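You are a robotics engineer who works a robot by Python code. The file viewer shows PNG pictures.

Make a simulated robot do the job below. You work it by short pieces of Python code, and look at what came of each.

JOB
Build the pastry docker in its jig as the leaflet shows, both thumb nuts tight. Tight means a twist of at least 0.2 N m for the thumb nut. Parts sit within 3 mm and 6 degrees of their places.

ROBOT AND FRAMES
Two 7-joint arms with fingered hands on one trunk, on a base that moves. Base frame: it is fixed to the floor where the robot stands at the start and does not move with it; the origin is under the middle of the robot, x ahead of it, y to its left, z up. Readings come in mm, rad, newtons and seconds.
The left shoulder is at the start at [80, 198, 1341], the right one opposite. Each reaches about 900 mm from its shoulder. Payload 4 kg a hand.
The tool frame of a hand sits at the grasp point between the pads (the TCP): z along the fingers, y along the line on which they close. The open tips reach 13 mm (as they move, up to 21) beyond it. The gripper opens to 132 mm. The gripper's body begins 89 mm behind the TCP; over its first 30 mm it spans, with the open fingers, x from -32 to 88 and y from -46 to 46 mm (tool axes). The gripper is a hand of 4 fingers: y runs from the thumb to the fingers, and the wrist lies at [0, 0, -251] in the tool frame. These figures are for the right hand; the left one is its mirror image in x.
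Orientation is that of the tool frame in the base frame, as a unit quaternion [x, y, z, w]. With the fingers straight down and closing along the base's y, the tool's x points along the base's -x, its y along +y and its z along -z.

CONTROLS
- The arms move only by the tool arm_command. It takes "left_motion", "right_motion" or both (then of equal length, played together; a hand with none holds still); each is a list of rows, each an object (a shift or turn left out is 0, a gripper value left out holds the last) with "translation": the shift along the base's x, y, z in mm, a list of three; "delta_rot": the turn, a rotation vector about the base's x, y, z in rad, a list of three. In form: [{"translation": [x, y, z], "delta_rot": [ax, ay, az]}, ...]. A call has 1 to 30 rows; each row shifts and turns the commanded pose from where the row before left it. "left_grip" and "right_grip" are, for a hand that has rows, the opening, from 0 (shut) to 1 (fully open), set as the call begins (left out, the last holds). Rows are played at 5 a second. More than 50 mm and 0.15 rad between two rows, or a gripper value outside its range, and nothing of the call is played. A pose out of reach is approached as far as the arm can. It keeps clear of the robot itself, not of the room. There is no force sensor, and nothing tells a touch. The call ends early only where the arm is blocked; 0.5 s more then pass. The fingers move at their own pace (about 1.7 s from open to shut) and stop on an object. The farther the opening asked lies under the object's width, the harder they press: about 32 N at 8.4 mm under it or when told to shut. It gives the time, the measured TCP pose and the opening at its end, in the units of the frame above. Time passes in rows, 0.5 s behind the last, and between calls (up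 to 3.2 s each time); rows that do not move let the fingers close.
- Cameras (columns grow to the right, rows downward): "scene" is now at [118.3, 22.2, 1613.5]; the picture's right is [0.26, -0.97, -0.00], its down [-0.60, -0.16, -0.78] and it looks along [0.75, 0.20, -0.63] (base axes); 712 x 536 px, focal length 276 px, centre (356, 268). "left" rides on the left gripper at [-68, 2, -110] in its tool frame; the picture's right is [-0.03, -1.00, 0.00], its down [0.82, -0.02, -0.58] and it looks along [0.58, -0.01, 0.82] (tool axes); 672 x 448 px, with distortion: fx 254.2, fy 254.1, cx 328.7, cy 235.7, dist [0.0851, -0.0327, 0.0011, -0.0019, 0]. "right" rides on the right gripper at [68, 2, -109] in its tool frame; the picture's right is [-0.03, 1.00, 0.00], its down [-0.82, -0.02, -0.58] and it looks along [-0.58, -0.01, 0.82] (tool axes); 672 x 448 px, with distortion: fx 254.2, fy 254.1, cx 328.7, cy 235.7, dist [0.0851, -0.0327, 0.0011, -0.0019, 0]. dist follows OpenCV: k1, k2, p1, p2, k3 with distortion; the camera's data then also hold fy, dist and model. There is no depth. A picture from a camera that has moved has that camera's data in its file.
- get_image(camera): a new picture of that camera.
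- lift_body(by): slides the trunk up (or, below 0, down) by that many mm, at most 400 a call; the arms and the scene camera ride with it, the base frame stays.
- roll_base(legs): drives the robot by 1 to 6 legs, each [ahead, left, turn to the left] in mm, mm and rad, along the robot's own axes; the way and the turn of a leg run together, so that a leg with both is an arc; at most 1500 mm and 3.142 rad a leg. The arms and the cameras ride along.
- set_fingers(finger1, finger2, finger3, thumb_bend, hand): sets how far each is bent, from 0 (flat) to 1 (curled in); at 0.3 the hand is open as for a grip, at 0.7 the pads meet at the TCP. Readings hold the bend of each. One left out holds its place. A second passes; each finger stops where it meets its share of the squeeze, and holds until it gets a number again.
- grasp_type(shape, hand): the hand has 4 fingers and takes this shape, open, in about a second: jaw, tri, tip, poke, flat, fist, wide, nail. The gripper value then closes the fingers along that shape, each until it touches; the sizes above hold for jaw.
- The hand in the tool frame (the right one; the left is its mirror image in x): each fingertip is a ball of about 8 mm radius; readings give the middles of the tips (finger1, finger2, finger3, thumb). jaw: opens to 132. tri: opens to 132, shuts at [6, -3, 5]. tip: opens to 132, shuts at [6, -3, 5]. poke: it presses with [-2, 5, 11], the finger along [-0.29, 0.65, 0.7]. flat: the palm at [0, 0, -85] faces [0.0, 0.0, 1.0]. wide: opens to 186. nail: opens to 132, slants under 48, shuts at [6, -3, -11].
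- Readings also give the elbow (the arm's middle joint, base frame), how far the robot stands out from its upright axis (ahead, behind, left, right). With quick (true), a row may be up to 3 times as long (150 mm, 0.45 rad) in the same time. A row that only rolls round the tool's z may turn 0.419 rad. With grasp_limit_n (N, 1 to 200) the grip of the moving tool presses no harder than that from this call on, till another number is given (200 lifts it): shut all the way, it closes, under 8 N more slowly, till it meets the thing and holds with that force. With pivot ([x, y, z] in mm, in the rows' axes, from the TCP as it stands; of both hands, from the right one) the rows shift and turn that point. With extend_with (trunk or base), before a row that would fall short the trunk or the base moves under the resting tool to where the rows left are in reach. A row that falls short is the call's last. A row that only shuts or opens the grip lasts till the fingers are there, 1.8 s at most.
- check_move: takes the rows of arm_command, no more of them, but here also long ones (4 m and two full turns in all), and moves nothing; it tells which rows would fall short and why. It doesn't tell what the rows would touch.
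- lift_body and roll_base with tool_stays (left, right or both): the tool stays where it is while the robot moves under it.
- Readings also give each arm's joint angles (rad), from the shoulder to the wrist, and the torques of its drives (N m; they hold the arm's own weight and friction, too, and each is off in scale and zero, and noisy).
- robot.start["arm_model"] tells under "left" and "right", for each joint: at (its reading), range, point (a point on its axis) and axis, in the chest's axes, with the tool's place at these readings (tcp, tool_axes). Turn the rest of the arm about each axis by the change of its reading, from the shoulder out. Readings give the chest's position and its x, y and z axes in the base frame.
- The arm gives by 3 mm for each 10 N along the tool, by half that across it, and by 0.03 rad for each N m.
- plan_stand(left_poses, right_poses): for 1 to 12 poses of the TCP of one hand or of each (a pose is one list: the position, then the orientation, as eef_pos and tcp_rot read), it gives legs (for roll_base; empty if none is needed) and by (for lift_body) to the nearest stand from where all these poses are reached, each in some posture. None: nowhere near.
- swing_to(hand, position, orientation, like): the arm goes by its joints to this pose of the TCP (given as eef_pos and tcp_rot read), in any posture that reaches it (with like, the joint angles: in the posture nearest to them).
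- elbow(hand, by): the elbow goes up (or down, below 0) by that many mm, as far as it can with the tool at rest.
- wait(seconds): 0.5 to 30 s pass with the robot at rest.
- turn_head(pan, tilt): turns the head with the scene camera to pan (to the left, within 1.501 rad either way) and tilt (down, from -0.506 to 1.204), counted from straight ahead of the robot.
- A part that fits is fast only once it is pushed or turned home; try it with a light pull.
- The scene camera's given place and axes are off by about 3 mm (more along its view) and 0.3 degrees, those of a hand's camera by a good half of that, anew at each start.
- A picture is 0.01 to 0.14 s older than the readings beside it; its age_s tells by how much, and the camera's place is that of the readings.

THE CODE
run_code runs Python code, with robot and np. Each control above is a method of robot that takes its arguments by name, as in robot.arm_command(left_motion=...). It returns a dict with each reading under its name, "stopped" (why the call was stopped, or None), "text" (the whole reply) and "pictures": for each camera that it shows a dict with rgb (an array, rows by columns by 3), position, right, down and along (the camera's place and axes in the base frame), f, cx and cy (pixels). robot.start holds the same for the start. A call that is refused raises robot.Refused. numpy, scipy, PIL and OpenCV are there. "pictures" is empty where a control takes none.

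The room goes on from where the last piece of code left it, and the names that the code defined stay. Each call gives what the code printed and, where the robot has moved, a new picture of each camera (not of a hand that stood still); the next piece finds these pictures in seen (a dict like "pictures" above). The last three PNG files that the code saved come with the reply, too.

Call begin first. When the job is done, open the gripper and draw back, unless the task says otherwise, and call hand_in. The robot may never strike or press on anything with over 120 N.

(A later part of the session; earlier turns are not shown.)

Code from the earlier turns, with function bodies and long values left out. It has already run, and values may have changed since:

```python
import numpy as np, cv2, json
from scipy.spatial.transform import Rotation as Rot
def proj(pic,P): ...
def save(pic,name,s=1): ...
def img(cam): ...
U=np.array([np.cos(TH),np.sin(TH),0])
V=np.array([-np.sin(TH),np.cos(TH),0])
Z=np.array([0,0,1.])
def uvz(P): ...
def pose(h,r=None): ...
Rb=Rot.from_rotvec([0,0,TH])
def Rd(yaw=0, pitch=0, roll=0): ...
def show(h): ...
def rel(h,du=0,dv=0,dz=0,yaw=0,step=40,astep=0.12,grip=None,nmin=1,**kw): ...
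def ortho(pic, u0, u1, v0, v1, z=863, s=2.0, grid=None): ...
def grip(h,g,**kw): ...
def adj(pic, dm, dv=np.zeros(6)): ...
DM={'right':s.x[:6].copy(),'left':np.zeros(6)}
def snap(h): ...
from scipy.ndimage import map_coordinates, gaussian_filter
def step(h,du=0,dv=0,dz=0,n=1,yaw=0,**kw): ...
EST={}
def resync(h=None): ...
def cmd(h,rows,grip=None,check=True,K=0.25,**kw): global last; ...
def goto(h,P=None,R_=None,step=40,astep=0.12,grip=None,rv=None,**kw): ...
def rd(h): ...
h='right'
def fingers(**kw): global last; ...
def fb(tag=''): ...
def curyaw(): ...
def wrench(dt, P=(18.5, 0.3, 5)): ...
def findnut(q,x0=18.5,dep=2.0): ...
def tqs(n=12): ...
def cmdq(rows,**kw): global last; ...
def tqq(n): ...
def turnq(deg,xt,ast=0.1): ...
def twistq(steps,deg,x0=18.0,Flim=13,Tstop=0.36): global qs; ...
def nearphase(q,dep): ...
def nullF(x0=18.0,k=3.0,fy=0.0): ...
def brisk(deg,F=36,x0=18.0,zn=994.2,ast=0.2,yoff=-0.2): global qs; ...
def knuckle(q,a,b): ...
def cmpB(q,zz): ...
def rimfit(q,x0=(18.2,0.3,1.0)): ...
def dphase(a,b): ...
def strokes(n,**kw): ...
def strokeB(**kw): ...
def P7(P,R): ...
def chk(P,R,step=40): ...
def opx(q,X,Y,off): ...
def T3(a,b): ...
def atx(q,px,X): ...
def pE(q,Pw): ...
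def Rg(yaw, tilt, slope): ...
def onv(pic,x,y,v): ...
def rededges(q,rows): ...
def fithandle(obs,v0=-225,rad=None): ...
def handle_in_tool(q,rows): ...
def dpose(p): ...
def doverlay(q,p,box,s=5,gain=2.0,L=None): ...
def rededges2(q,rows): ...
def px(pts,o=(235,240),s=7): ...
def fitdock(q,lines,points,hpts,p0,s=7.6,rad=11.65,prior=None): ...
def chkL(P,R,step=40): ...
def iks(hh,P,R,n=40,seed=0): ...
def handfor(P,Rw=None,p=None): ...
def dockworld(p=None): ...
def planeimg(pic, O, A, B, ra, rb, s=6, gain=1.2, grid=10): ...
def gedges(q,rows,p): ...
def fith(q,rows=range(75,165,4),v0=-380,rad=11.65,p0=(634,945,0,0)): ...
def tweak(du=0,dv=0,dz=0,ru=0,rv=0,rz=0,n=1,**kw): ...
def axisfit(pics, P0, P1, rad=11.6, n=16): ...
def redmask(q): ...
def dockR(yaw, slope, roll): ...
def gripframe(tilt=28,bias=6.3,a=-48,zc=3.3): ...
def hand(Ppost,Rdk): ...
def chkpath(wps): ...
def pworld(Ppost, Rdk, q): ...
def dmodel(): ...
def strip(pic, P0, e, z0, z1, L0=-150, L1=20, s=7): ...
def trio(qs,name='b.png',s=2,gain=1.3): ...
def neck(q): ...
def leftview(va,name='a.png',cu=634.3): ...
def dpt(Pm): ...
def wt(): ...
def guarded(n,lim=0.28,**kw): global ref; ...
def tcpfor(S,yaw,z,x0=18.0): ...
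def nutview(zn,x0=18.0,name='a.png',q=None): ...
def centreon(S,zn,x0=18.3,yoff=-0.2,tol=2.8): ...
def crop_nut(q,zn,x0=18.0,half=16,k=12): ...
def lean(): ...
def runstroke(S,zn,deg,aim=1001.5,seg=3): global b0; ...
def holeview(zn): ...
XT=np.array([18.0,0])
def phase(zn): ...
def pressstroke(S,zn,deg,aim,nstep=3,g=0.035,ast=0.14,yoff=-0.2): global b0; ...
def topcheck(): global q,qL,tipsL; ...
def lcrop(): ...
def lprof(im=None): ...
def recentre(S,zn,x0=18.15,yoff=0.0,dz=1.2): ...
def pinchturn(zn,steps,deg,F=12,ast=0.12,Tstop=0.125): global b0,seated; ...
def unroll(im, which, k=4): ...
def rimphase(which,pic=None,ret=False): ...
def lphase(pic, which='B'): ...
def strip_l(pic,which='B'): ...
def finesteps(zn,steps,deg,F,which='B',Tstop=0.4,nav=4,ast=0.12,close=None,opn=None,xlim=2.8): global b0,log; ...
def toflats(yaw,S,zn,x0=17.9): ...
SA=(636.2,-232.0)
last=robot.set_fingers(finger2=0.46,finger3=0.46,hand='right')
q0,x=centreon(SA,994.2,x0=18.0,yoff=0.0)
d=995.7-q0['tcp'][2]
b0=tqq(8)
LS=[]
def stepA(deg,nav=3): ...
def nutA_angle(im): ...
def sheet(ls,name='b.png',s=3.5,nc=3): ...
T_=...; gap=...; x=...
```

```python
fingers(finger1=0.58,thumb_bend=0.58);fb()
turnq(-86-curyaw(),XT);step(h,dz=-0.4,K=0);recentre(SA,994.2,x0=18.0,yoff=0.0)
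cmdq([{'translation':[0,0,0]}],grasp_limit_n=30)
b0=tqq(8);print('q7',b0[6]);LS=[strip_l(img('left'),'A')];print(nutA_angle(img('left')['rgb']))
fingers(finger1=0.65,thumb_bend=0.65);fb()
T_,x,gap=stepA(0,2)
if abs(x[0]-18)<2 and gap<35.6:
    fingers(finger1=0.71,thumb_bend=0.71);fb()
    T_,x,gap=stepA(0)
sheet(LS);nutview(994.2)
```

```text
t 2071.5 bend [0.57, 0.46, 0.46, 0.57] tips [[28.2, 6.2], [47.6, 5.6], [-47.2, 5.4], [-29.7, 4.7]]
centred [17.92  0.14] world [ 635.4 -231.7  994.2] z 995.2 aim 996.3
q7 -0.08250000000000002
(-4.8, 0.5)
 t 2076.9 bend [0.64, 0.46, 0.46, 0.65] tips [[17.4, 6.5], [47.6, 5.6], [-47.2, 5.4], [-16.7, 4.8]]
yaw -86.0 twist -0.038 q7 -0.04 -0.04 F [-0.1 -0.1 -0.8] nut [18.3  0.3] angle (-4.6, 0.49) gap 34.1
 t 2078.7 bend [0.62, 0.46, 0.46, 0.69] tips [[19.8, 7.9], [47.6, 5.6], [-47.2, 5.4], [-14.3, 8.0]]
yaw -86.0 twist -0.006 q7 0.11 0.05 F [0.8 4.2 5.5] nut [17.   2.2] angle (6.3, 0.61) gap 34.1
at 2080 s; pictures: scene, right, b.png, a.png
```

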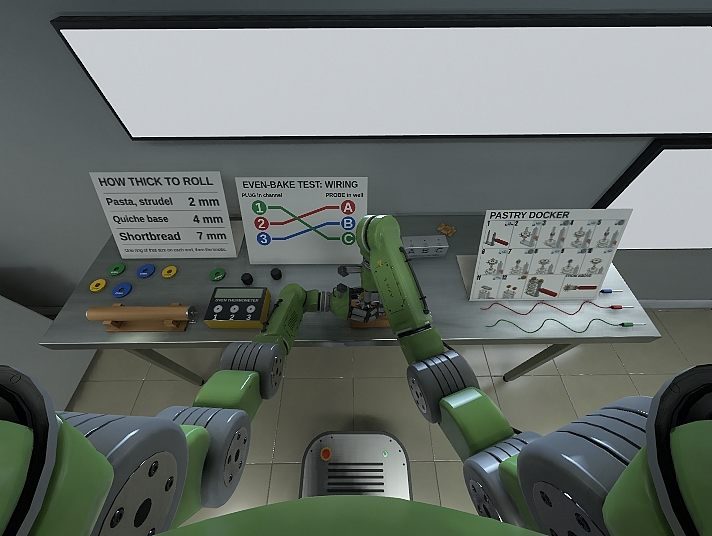

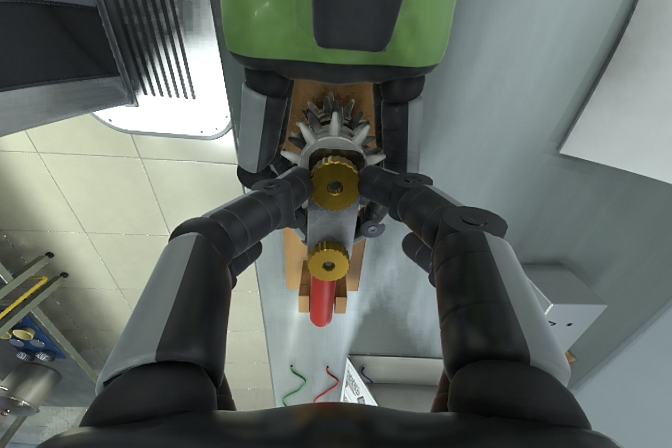

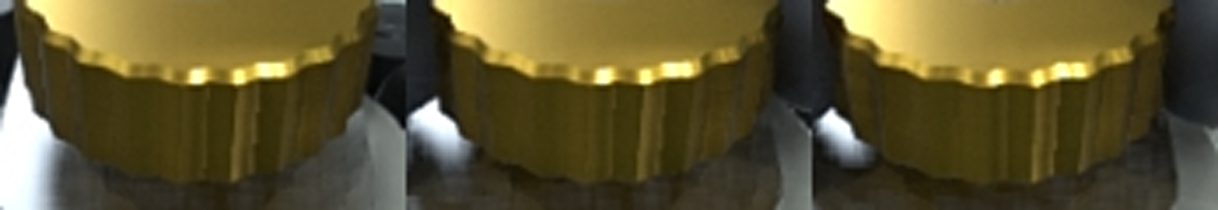

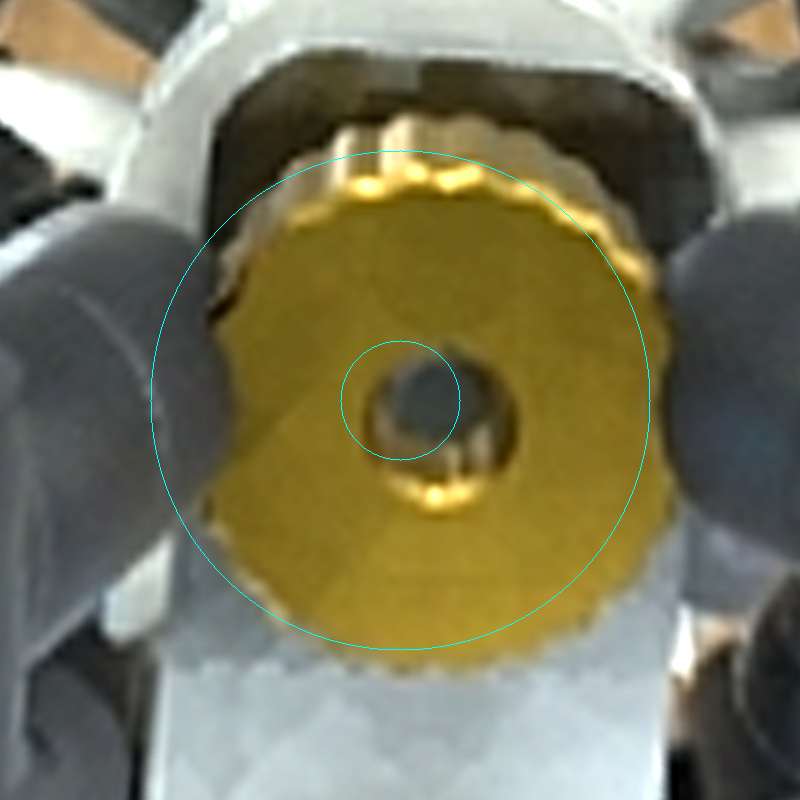

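```python
d=EST[h][1].apply([-0.3,-1.2,-1.2]);cmdq([{'translation':d.tolist()}])
XT=np.array([17.8,2.0])
def stepA(deg,nav=3):
    t1=turnq(-deg,XT) if deg else tqq(1)
    t2=tqq(nav);t=(t1+nav*t2)/(nav+1);w=wrench(t-b0,(XT[0],XT[1],7));q=snap(h);pl=img('left');LS.append(strip_l(pl,'A'))
    tp=np.array(last['right_fingertips']);dep=q['tcp'][2]-994.2;x=findnut(q,18.0,dep);gap=tp[0,1]-tp[3,1]
    print('yaw %.1f twist %.3f q7 %.2f %.2f F'%(curyaw(),w[5],(t1-b0)[6],(t2-b0)[6]),w[:3].round(1),'nut',x[:2].round(1),'angle',nutA_angle(pl['rgb']),'gap %.1f'%gap,tp[[0,3],1:].ravel())
    return w[5],x,gap
LS=[];T_,x,gap=stepA(0)
for i in range(8):
    if abs(x[0]-18)>2.8 or gap<30.5 or T_>0.34: break
    T_,x,gap=stepA(4)
sheet(LS);nutview(994.2)
```

```text
yaw -86.0 twist -0.020 q7 -0.01 0.05 F [2.2 3.2 3.9] nut [16.5  2.2] angle (7.3, 0.49) gap 34.7 [ 20.2   9.1 -14.5   8. ]
yaw -90.0 twist 0.009 q7 0.04 0.04 F [-0.1  1.8  2.1] nut [17.2  3. ] angle (-7.4, 0.6) gap 34.1 [ 20.2   9.1 -13.9   8.1]
yaw -94.0 twist 0.108 q7 0.15 0.14 F [-1.   2.2  3.4] nut [17.6  3.1] angle (7.5, 0.51) gap 34.1 [ 20.2   9.1 -13.9   8.1]
yaw -98.0 twist 0.133 q7 0.18 0.17 F [-0.1  2.5  3.2] nut [17.5  2.9] angle (6.1, 0.55) gap 34.1 [ 20.2   9.1 -13.9   8.1]
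yaw -102.0 twist 0.163 q7 0.22 0.19 F [0.5 2.1 2.2] nut [16.9  3.2] angle (6.9, 0.52) gap 34.2 [ 20.2   9.1 -14.    7.9]
yaw -106.0 twist 0.180 q7 0.22 0.22 F [-0.2  2.5  1.4] nut [17.2  2.8] angle (6.1, 0.53) gap 34.2 [ 20.2   9.1 -14.    7.9]
yaw -110.0 twist 0.175 q7 0.17 0.22 F [0.6 2.1 2. ] nut [17.9  3. ] angle (5.9, 0.55) gap 35.1 [ 21.1   9.2 -14.    7.9]
yaw -114.0 twist 0.249 q7 0.30 0.29 F [0.1 2.6 1.7] nut [17.8  2.8] angle (4.0, 0.58) gap 35.1 [ 21.1   9.2 -14.    7.9]
yaw -118.0 twist 0.194 q7 0.12 0.25 F [2.  1.3 2.1] nut [18.6  3.1] angle (4.4, 0.57) gap 35.1 [ 21.1   9.2 -14.    7.9]
at 2094 s; pictures: scene, right, b.png, a.png
```

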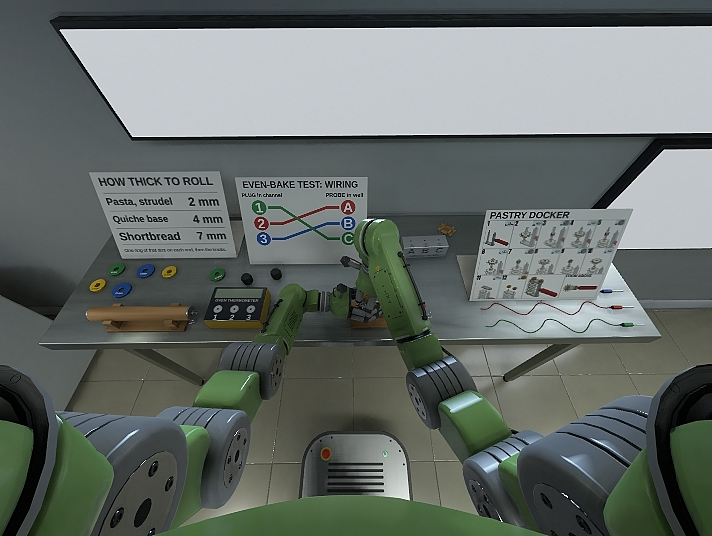

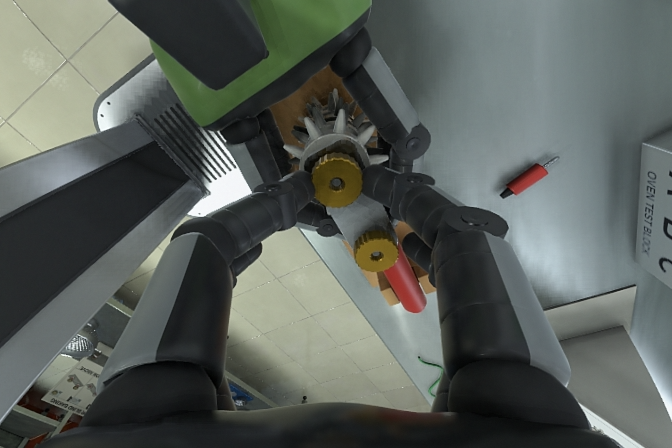

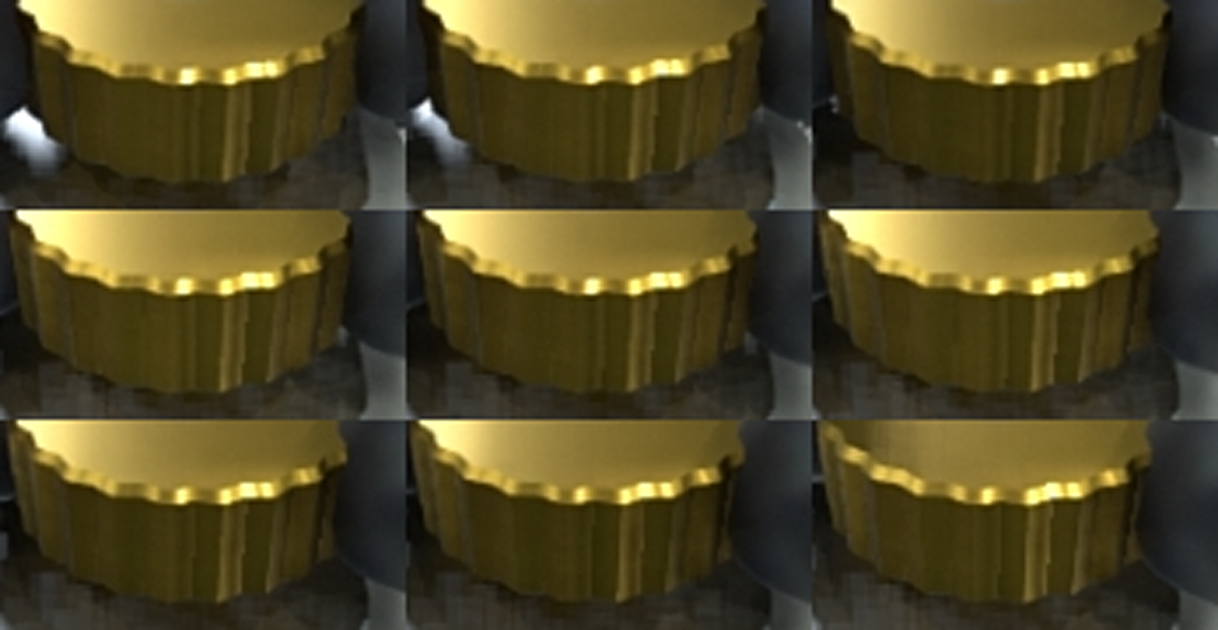

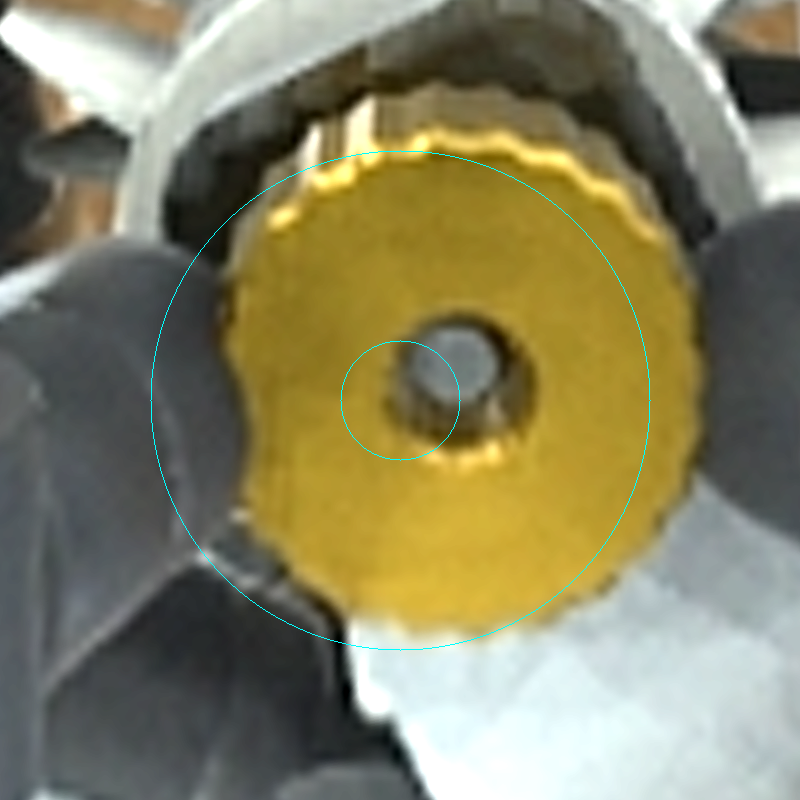

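```python
fingers(finger1=0.58,thumb_bend=0.58);fb();rd('left')
print(nutA_angle(img('left')['rgb']));imA0=img('left')['rgb']
cmdq([{'translation':[0,0,5.5]}]*4);XT=np.array([18.0,0]);turnq(-95-curyaw(),XT)
grip(h,0.29,K=0);resync(h);fb()
TIP=np.array([18.0,0,5])
def Rtilt(yaw,t=24): return Rd(yaw)*Rot.from_euler('y',t,degrees=True)
for t in (24,-24): print(t,(Rb.inv()*Rtilt(-95,t)).as_matrix().round(2).tolist())
```

```text
t 2095.3 bend [0.57, 0.46, 0.46, 0.57] tips [[28.6, 6.3], [47.6, 5.6], [-47.2, 5.4], [-30.6, 5.0]]
meas [ 635.4 -276.7  939.5] aim [ 633.6 -276.1  937.7] tq [0.13, 7.97, 8.08, 2.67, -0.53, -0.17, -0.25] w 9.6 tips [11.7, 4.9, 12.6, 5.1, -11.2, 4.9, -11.0, 3.6]
(-5.7, 0.53)
 t 2098.7 bend [0.58, 0.54, 0.54, 0.59] tips [[28.0, 5.7], [33.8, 4.8], [-34.8, 5.2], [-27.0, 4.5]]
24 [[0.08, 1.0, 0.04], [0.91, -0.09, 0.41], [0.41, -0.0, -0.91]]
-24 [[0.08, 1.0, -0.04], [0.91, -0.09, -0.41], [-0.41, 0.0, -0.91]]
at 2099 s; pictures: scene, right
```

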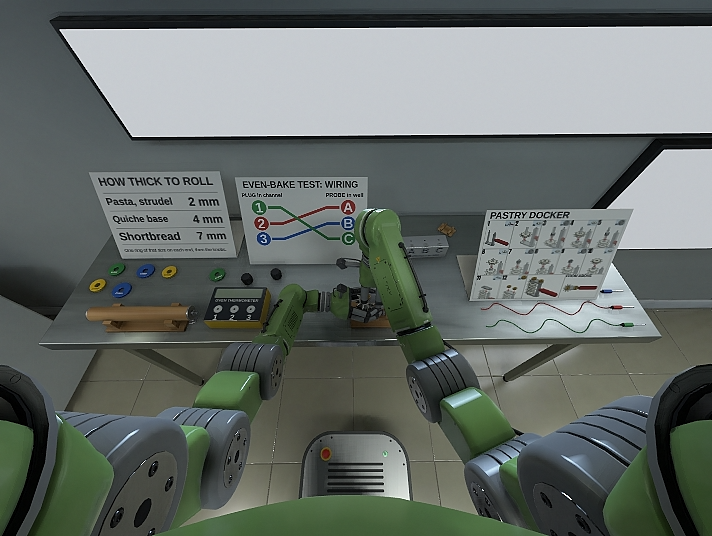

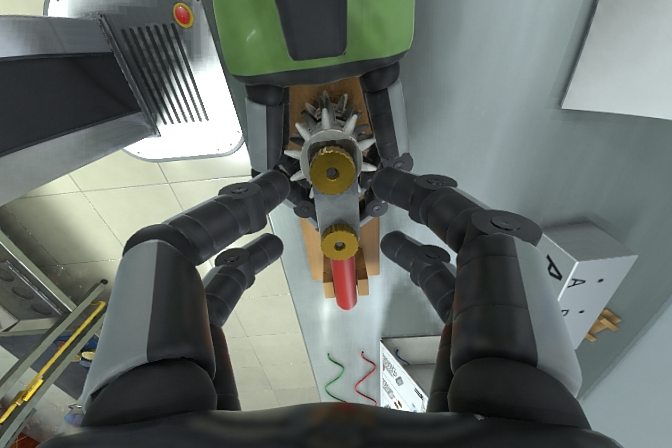

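```python
step(h,n=1,K=0);q0,x=centreon(SA,994.2,x0=18.0,yoff=0.0)
def tipw(): 
    p_,R_=pose(h);return uvz(p_+R_.apply(TIP))
def about_tip(rv,n,**kw):
    pv=EST[h][1].apply(TIP);return cmdq([{'delta_rot':(np.array(rv)/n).tolist()}]*n,pivot=[float(a) for a in pv],**kw)
rv=(Rtilt(-95,-24)*EST[h][1].inv()).as_rotvec();pv=EST[h][1].apply(TIP)
rows=[{'delta_rot':(rv/6).tolist()}]*6+[{'translation':[0,0,-11]}]*2+[{'delta_rot':[0,0,-0.13]}]*5
print(robot.check_move(right_motion=rows,pivot=[float(a) for a in pv])['text'])
print(tipw());about_tip(rv,6);print(tipw());show(h)
def locate(q,z=994.2,S=None,half=8):
    S=S or SA;rgb=q['rgb'].astype(float);br=gaussian_filter((rgb[...,0]+rgb[...,1]-2*rgb[...,2])/(rgb.sum(2)+20),0.6)
    us,vs=np.meshgrid(np.arange(-half,half+.1,0.25)+S[0],np.arange(-half,half+.1,0.25)+S[1]);us=us.ravel();vs=vs.ravel();a=np.linspace(0,2*np.pi,32,endpoint=False)
    def ring(r):
        P=(us[:,None]+r*np.cos(a))[...,None]*U+(vs[:,None]+r*np.sin(a))[...,None]*V+z*Z;m=proj(q,P.reshape(-1,3))
        return map_coordinates(br,[m[:,1],m[:,0]],order=1).reshape(len(us),-1).mean(1)
    sc=ring(4.5)+ring(6)+0.5*ring(10.5)-ring(1.2)-ring(2.4)-0.5*ring(14);k=sc.argmax();return np.array([us[k],vs[k]])
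def tiltview(name='a.png'):
    q=snap(h);t=tipw();o=np.clip(ortho(q,t[0]-25,t[0]+25,t[1]-25,t[1]+25,z=994.2,s=16)*1.7,0,255).astype(np.uint8)
    cv2.circle(o,(400,400),200,(0,255,255),1);cv2.circle(o,(400,400),55,(0,255,255),1);save(o,name);print('nut',locate(q),'tips',t.round(1))
tiltview();save(img('left'),'b.png',2)
```

```text
centred [18.    0.23] world [ 636.  -231.7  994.2] z 1019.3
every row is in reach
right fingertips at the last pose, as now bent (base frame): [[684.0, 159.0, 992.0], [679.0, 127.0, 1007.0], [626.0, 134.0, 1006.0], [630.0, 167.0, 992.0]]
[ 635.744 -231.716 1014.337]
[ 636.25  -231.669 1014.812]
right uvz [ 635.  -246.  1026.7] yaw -95.0 zax [-0.032 -0.405 -0.914] grip 37.6 q [-0.546, 0.117, 1.005, 0.667, 1.621, 2.693, 2.496] chest [ 141. -196. 1434.]
nut [ 636.2  -229.75] tips [ 636.2 -231.7 1014.8]
at 2102 s; pictures: scene, right, a.png, b.png
```

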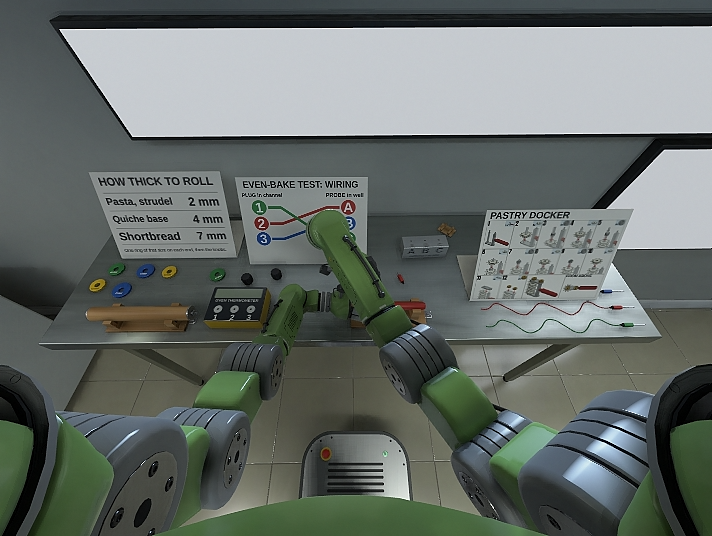

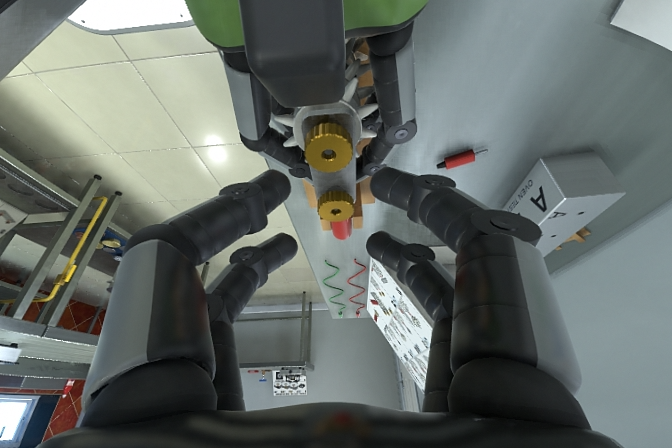

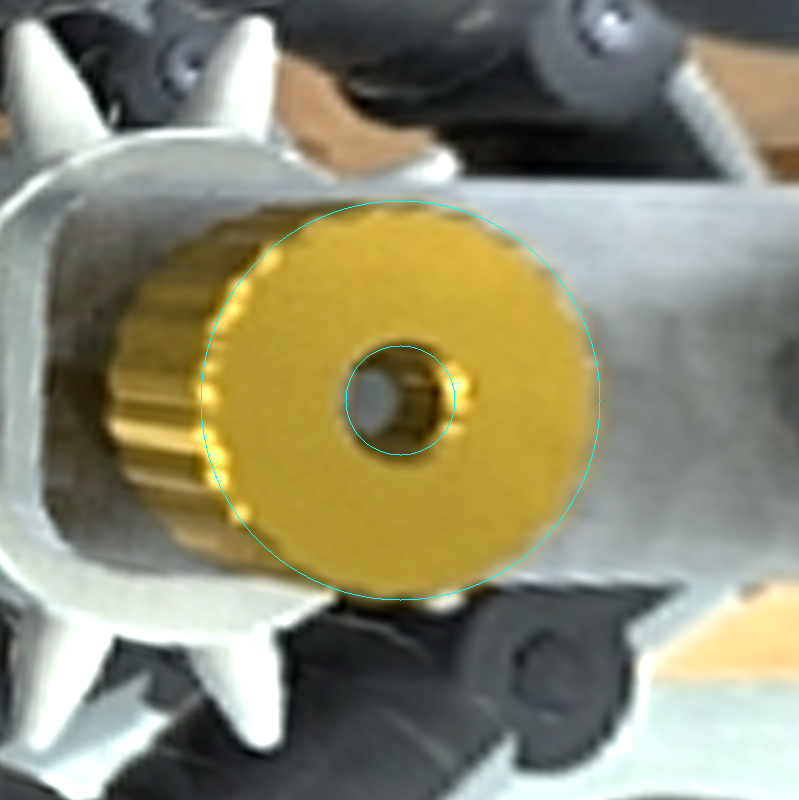

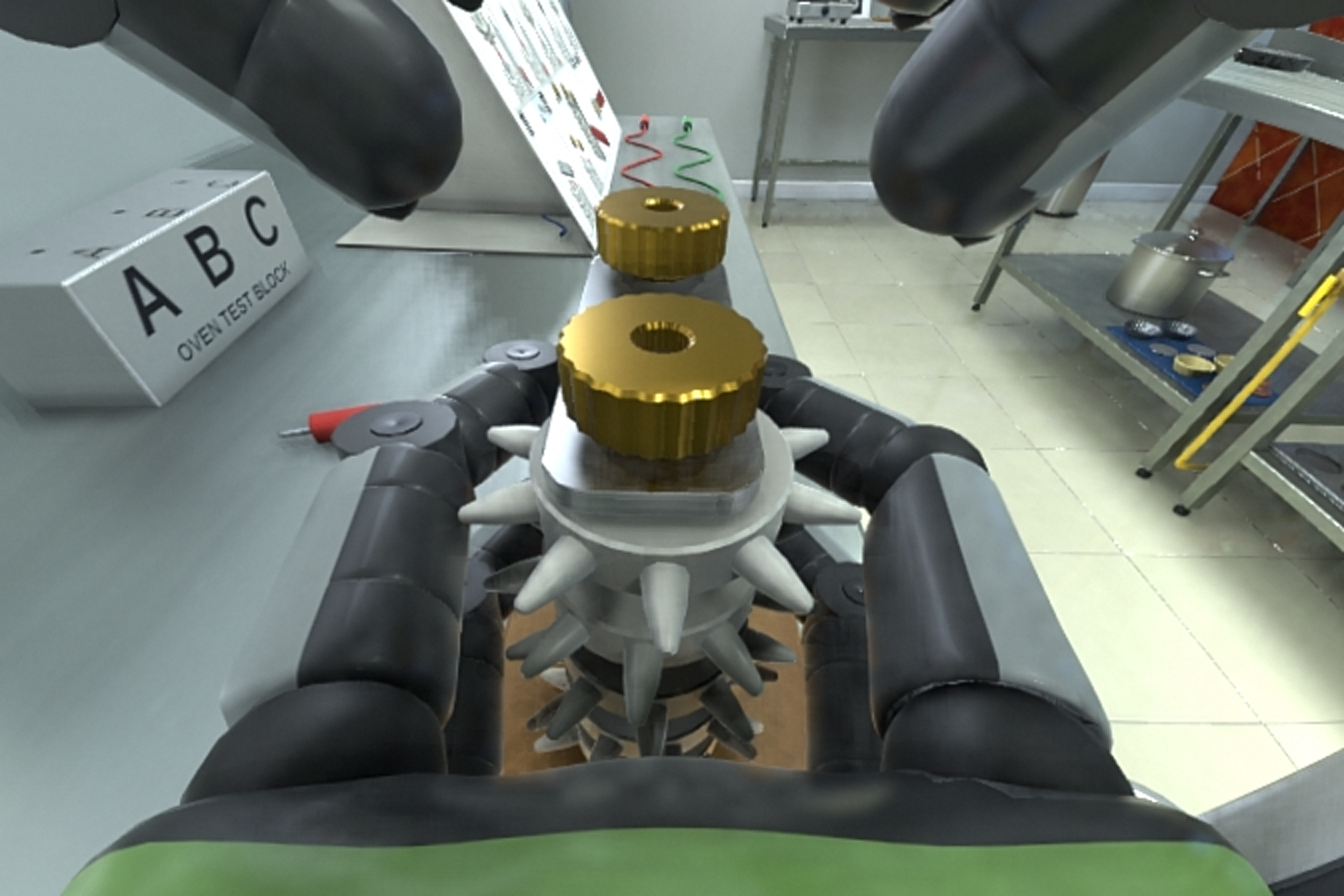

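```python
for d in (8,8,4,3.3):
    cmdq([{'translation':[0,0,-d/2]}]*2);print(tipw().round(1),last['right_joint torques'],last['left_joint torques'])
step(h,n=1,K=0);tiltview();save(img('left'),'b.png',2)
```

```text
[ 636.  -232.2 1006.2] [-1.24, 11.3, 10.21, 11.25, -0.56, -0.31, -0.04] [0.48, 7.79, 8.33, 2.96, -0.48, -0.24, -0.19]
[ 636.3 -231.9  997.7] [-1.51, 11.23, 10.57, 11.62, -0.57, -0.4, -0.07] [0.45, 7.73, 8.22, 2.74, -0.45, -0.2, -0.21]
[ 636.  -231.7  993.7] [-1.05, 11.04, 10.15, 11.43, -0.46, -0.26, -0.09] [0.38, 7.68, 8.36, 2.85, -0.47, -0.2, -0.19]
[ 635.7 -231.2  991.5] [-1.31, 11.42, 9.67, 11.49, -0.53, -0.35, -0.02] [0.23, 7.91, 8.12, 2.76, -0.45, -0.2, -0.23]
nut [ 636.45 -231.  ] tips [ 635.8 -231.2  991.4]
at 2105 s; pictures: scene, right, a.png, b.png
```

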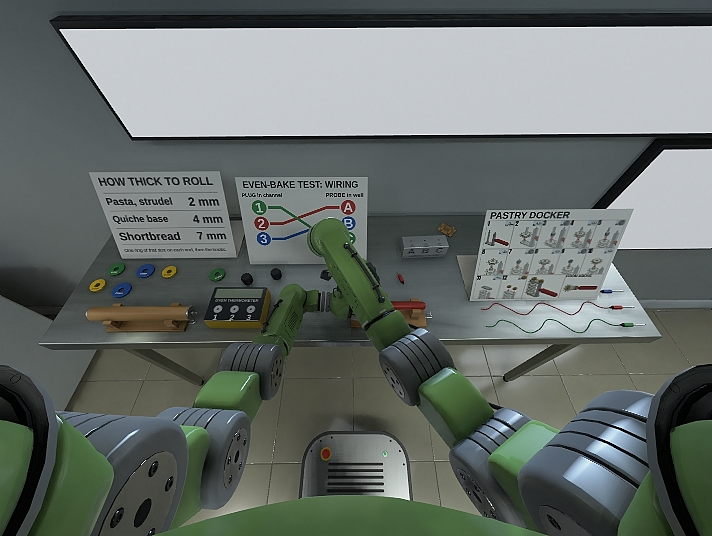

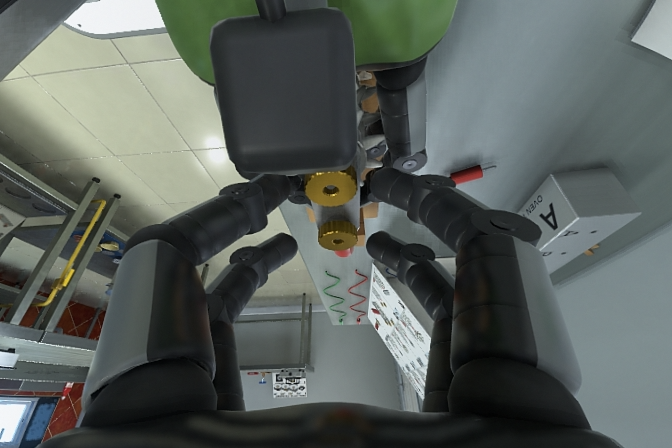

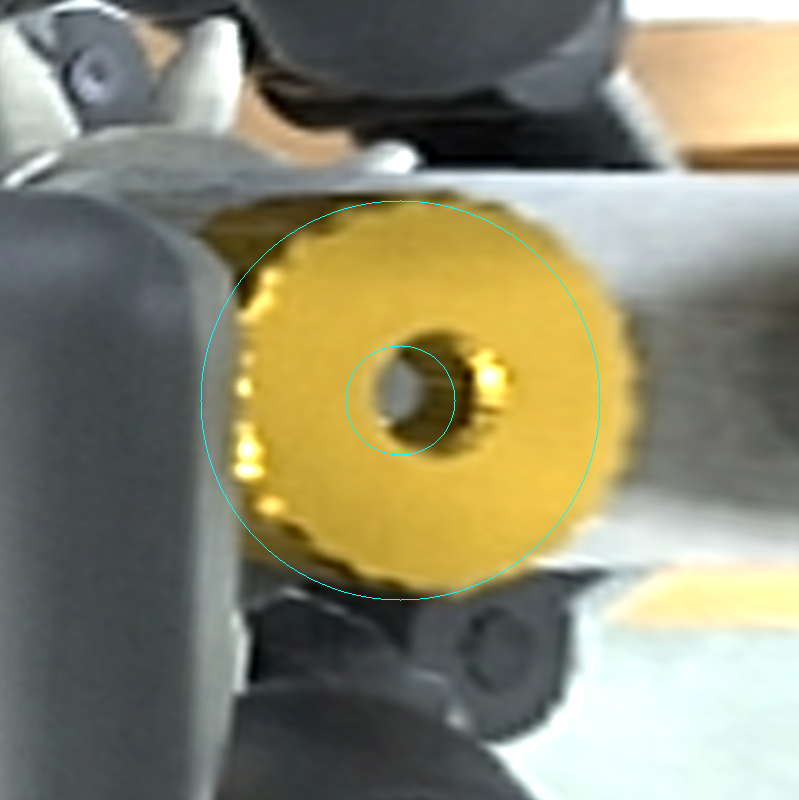

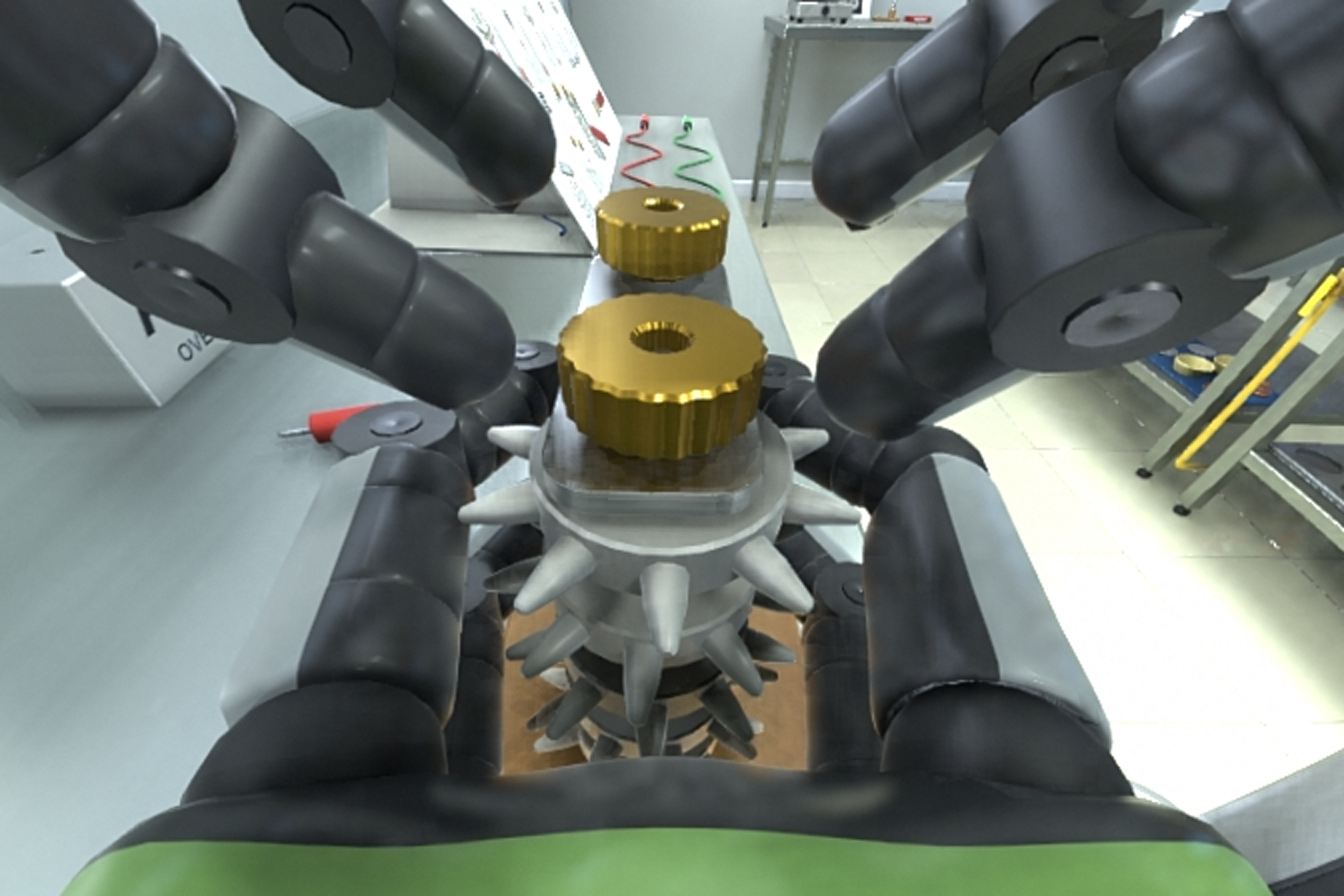

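```python
print(tipw())
```

```text
[ 635.841 -231.157  991.422]
at 2105 s; pictures: none, as the robot has not moved
```

```python
tiltview('a.png')
print(nutA_angle(img('left')['rgb']))
save(img('left')['rgb'],'b.png')
```

```text
nut [ 636.45 -231.  ] tips [ 635.8 -231.2  991.4]
(-5.5, 0.54)
at 2105 s; pictures: a.png, b.png
```

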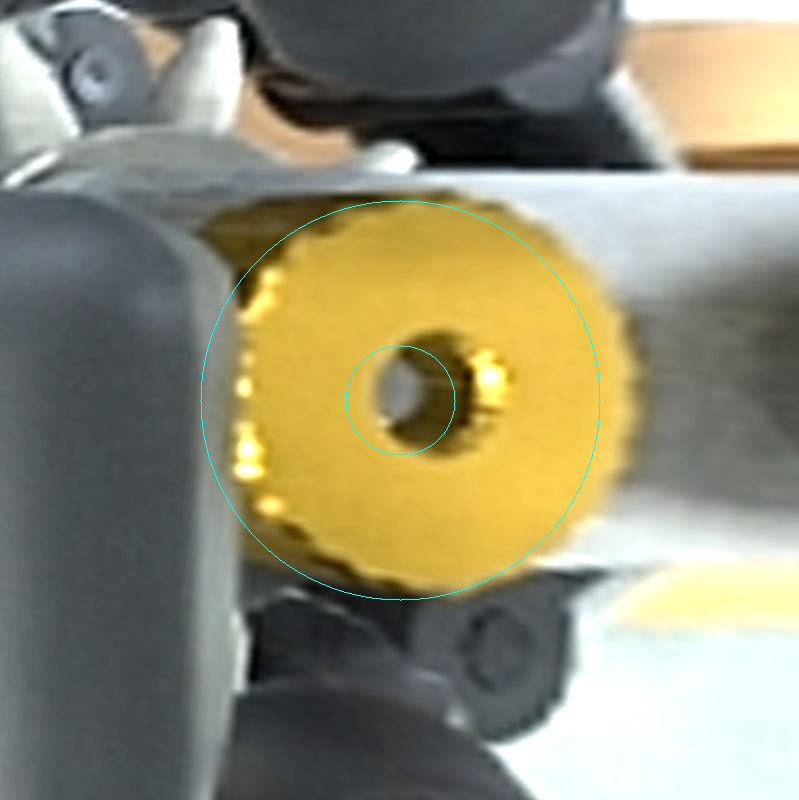

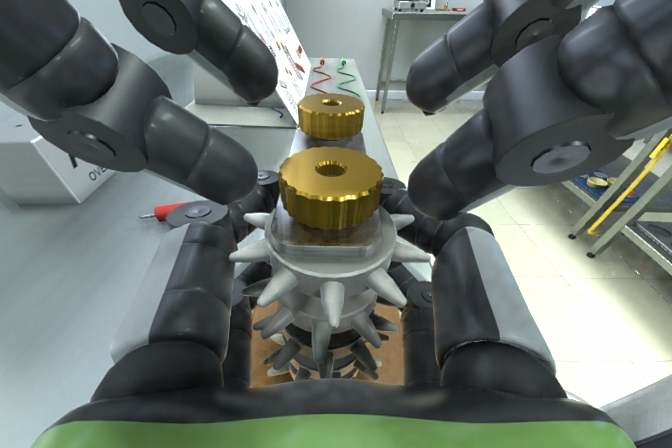

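```python
step(h,0.3,-1.3,-0.4,n=2)
tiltview('a.png')
q=snap('left');im=cv2.resize(q['rgb'],None,fx=2,fy=2,interpolation=cv2.INTER_CUBIC)
print({k:v for k,v in last.items() if 'right' in k and ('tip' in k or 'finger' in k or 'open' in k or 'grip' in k)})
```

```text
nut [ 635.45 -229.25] tips [ 636.  -233.9  990.7]
{'right_grip_width': 37.6, 'right_fingertips': [[18.0, 26.6, 5.0], [-18.1, 27.1, 4.1], [-17.4, -27.5, 4.9], [17.2, -26.6, 4.6]]}
at 2106 s; pictures: scene, a.png
```

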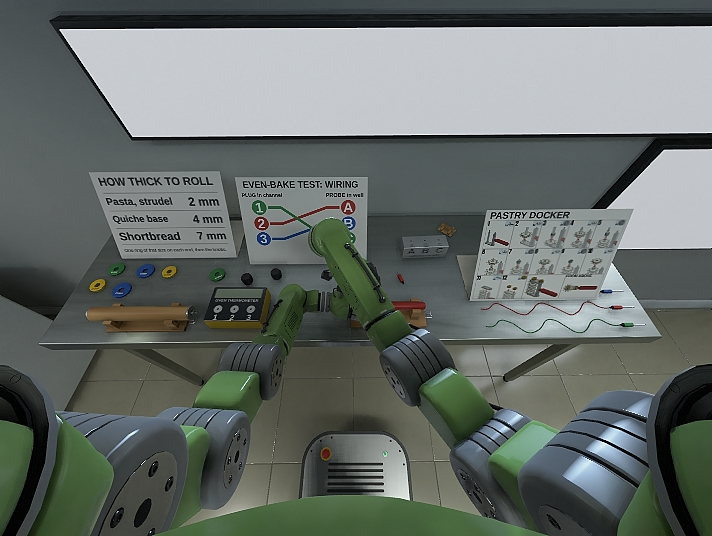

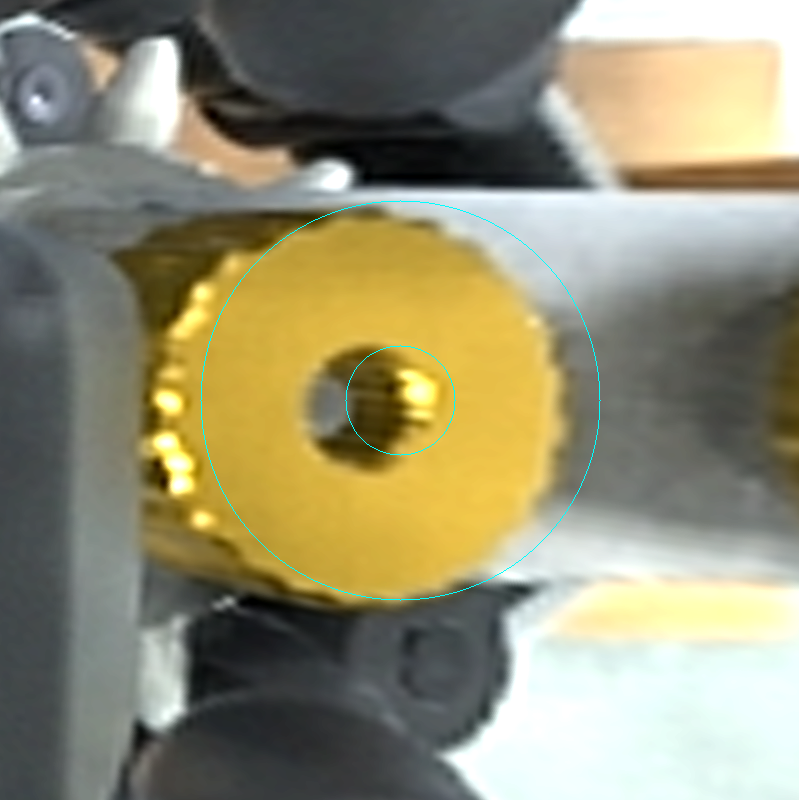

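```python
print(TIP)
q=snap(h);p_,R_=pose(h)
print(R_.inv().apply(q['position']-p_), R_.inv().apply(q['right']),R_.inv().apply(q['down']),R_.inv().apply(q['along']))
print('aim tips',uvz(EST[h][0]+EST[h][1].apply(TIP)))
```

```text
[18.  0.  5.]
[  69.059   -0.288 -109.189] [-0.024  1.    -0.001] [-0.816 -0.021 -0.578] [-0.578 -0.013  0.816]
aim tips [ 636.815 -233.518  990.358]
at 2106 s; pictures: none, as the robot has not moved
```

```python
print(DM)
def snapfix():
    r=robot.get_image(camera='right');q=dict(r['pictures']['right']);p_,R_=EST[h]
    q['position']=p_+R_.apply([68.2,2.0,-109.2]);q['right']=R_.apply([-0.025,1,-0.001]);q['down']=R_.apply([-0.816,-0.021,-0.578]);q['along']=R_.apply([-0.578,-0.013,0.816])
    return adj(q,DM[h])
r=robot.get_image(camera='right');print([k for k in r.keys()])
if 'right_eef_pos' in r:
    p_,R_=pose(h,r);q=r['pictures']['right'];print(R_.inv().apply(q['position']-p_), R_.inv().apply(q['right']),R_.inv().apply(q['down']),R_.inv().apply(q['along']))
```

```text
{'right': array([-0.94 , -0.184, -0.018,  0.007, -0.034,  0.002]), 'left': array([0., 0., 0., 0., 0., 0.])}
['stopped', 'text', 'taken', 'pictures']
at 2106 s; pictures: none, as the robot has not moved
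```

```python
def nutoff(n=5):
    global last
    offs=[];tips=[]
    for i in range(n):
        cmdq([{'translation':[0,0,0]}])
        q=last['pictures'].get('right') if last.get('pictures') else None
        p_,R_=pose(h);tips.append(tipw())
        if q is not None:
            offs.append(np.r_[R_.inv().apply(q['position']-p_),R_.inv().apply(q['right']),R_.inv().apply(q['down']),R_.inv().apply(q['along'])])
    return np.array(offs),np.array(tips)
offs,tips=nutoff()
print(offs.round(3));print(tips.round(1), tips.mean(0).round(1))
q=snapfix();t=uvz(EST[h][0]+EST[h][1].apply(TIP));o=np.clip(ortho(q,t[0]-25,t[0]+25,t[1]-25,t[1]+25,z=994.2,s=16)*1.7,0,255).astype(np.uint8)
cv2.circle(o,(400,400),200,(0,255,255),1);cv2.circle(o,(400,400),55,(0,255,255),1);save(o,'a.png');print(t)
```

```text
[]
[[ 636.  -233.9  990.6]
 [ 636.  -233.9  990.6]
 [ 636.  -233.9  990.6]
 [ 635.9 -233.9  990.6]
 [ 635.9 -233.9  990.6]] [ 636.  -233.9  990.6]
[ 636.815 -233.518  990.358]
at 2107 s; pictures: scene, a.png
```

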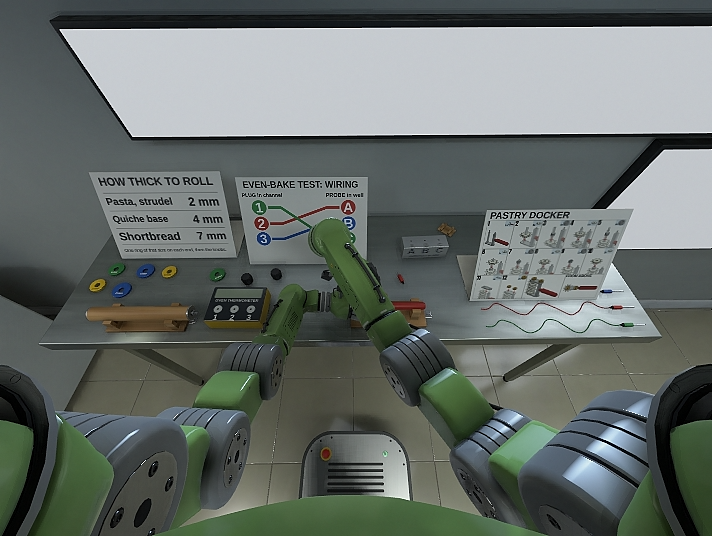

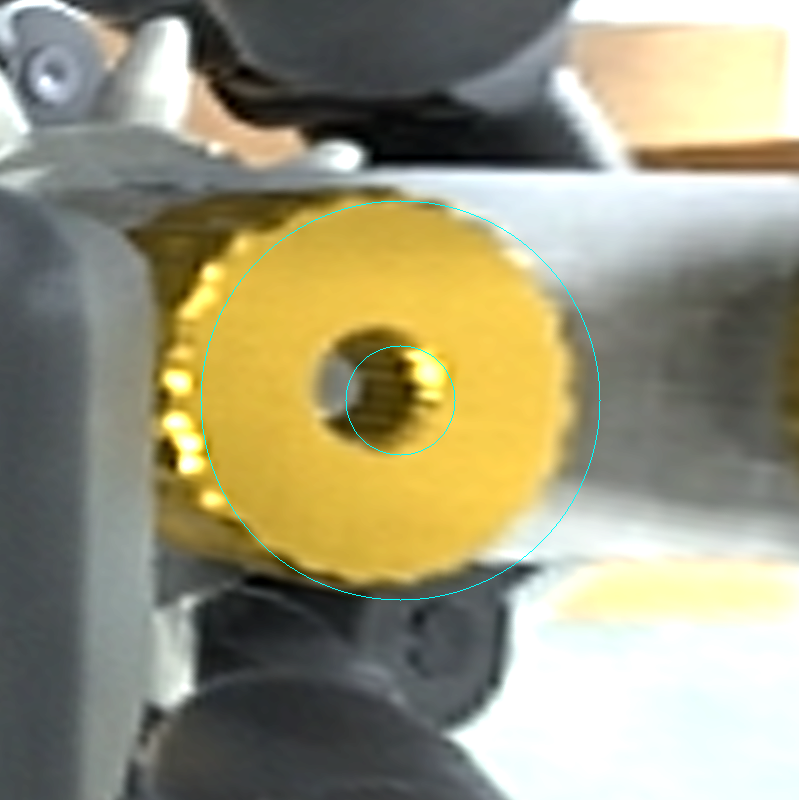

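```python
step(h,0.4,1.3,0,n=2,K=0)
def tv(name='a.png'):
    q=snapfix();t=uvz(EST[h][0]+EST[h][1].apply(TIP));o=np.clip(ortho(q,t[0]-25,t[0]+25,t[1]-25,t[1]+25,z=994.2,s=12)*1.7,0,255).astype(np.uint8)
    cv2.circle(o,(300,300),150,(0,255,255),1);cv2.circle(o,(300,300),41,(0,255,255),1);save(o,name);print('aim tips',t.round(1),'read',tipw().round(1))
tv('a.png')
b0=tqq(8)
print('angle',nutA_angle(img('left')['rgb']))
t0=tipw()
cmd(h,[{"translation":[0,0,0]}],0.0,check=False,K=0,grasp_limit_n=12)
f=np.array(last['right_fingertips']);print(f,np.linalg.norm(f[0]-f[3]),tipw()-t0)
print('angle',nutA_angle(img('left')['rgb']))
save(img('left')['rgb'],'b.png')
```

```text
aim tips [ 637.2 -232.2  990.4] read [ 636.1 -232.5  989.9]
angle (-5.2, 0.54)
[[ 18.5  18.5   6.2]
 [-18.4   9.    6.5]
 [-18.   -9.4   5.9]
 [ 18.1 -19.9   5.8]] 38.40416644063506 [0.  0.  0.1]
angle (-5.3, 0.54)
at 2112 s; pictures: scene, right, a.png, b.png
```

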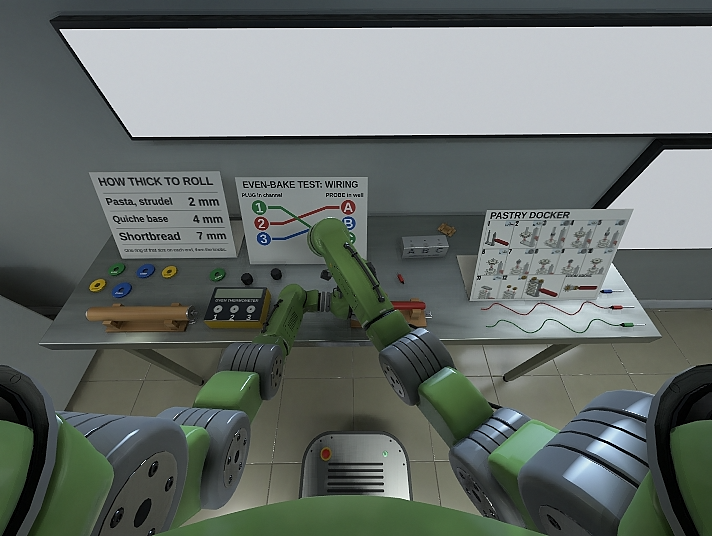

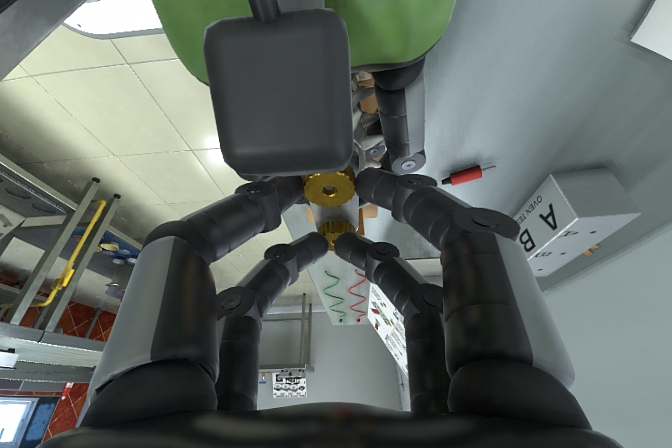

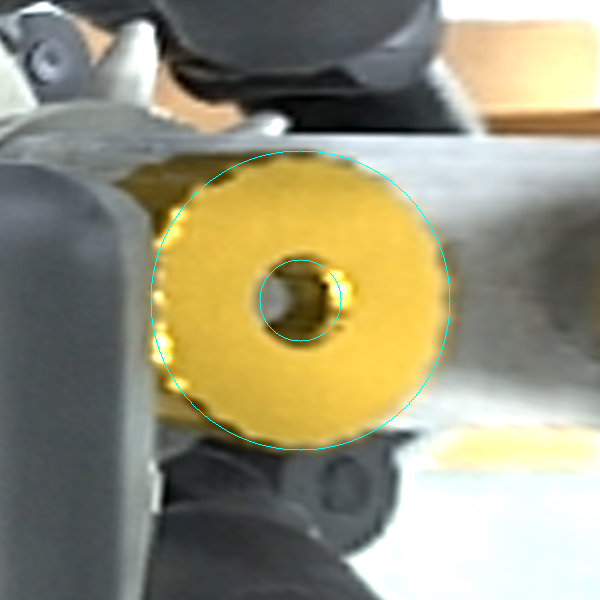

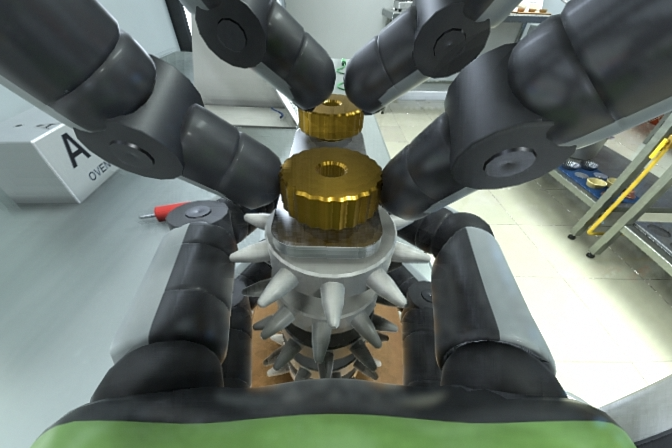

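```python
cmd(h,[{"translation":[0,0,0]}]*2,0.0,check=False,K=0,grasp_limit_n=30)
def gap():
    f=np.array(last['right_fingertips']);return round(float(np.linalg.norm(f[0]-f[3])),1)
print(gap(),(tipw()-t0).round(1))
t=tqq(5);print(gap(),(tipw()-t0).round(1),np.array(last['right_fingertips']))
print('wrench',wrench(t-b0,(18,0,5)).round(3))
print('angle',nutA_angle(img('left')['rgb']))
save(img('left')['rgb'],'b.png')
```

```text
32.0 [ 0.5 -0.1  0.8]
31.9 [ 0.9 -0.2  0.9] [[ 18.3  16.1   5.6]
 [-18.    3.8   4.2]
 [-17.4  -4.8   3.8]
 [ 17.6 -15.8   4. ]]
wrench [-1.826  1.732 -3.525 -0.004  0.001 -0.003]
angle (-7.5, 0.51)
at 2114 s; pictures: scene, b.png
```

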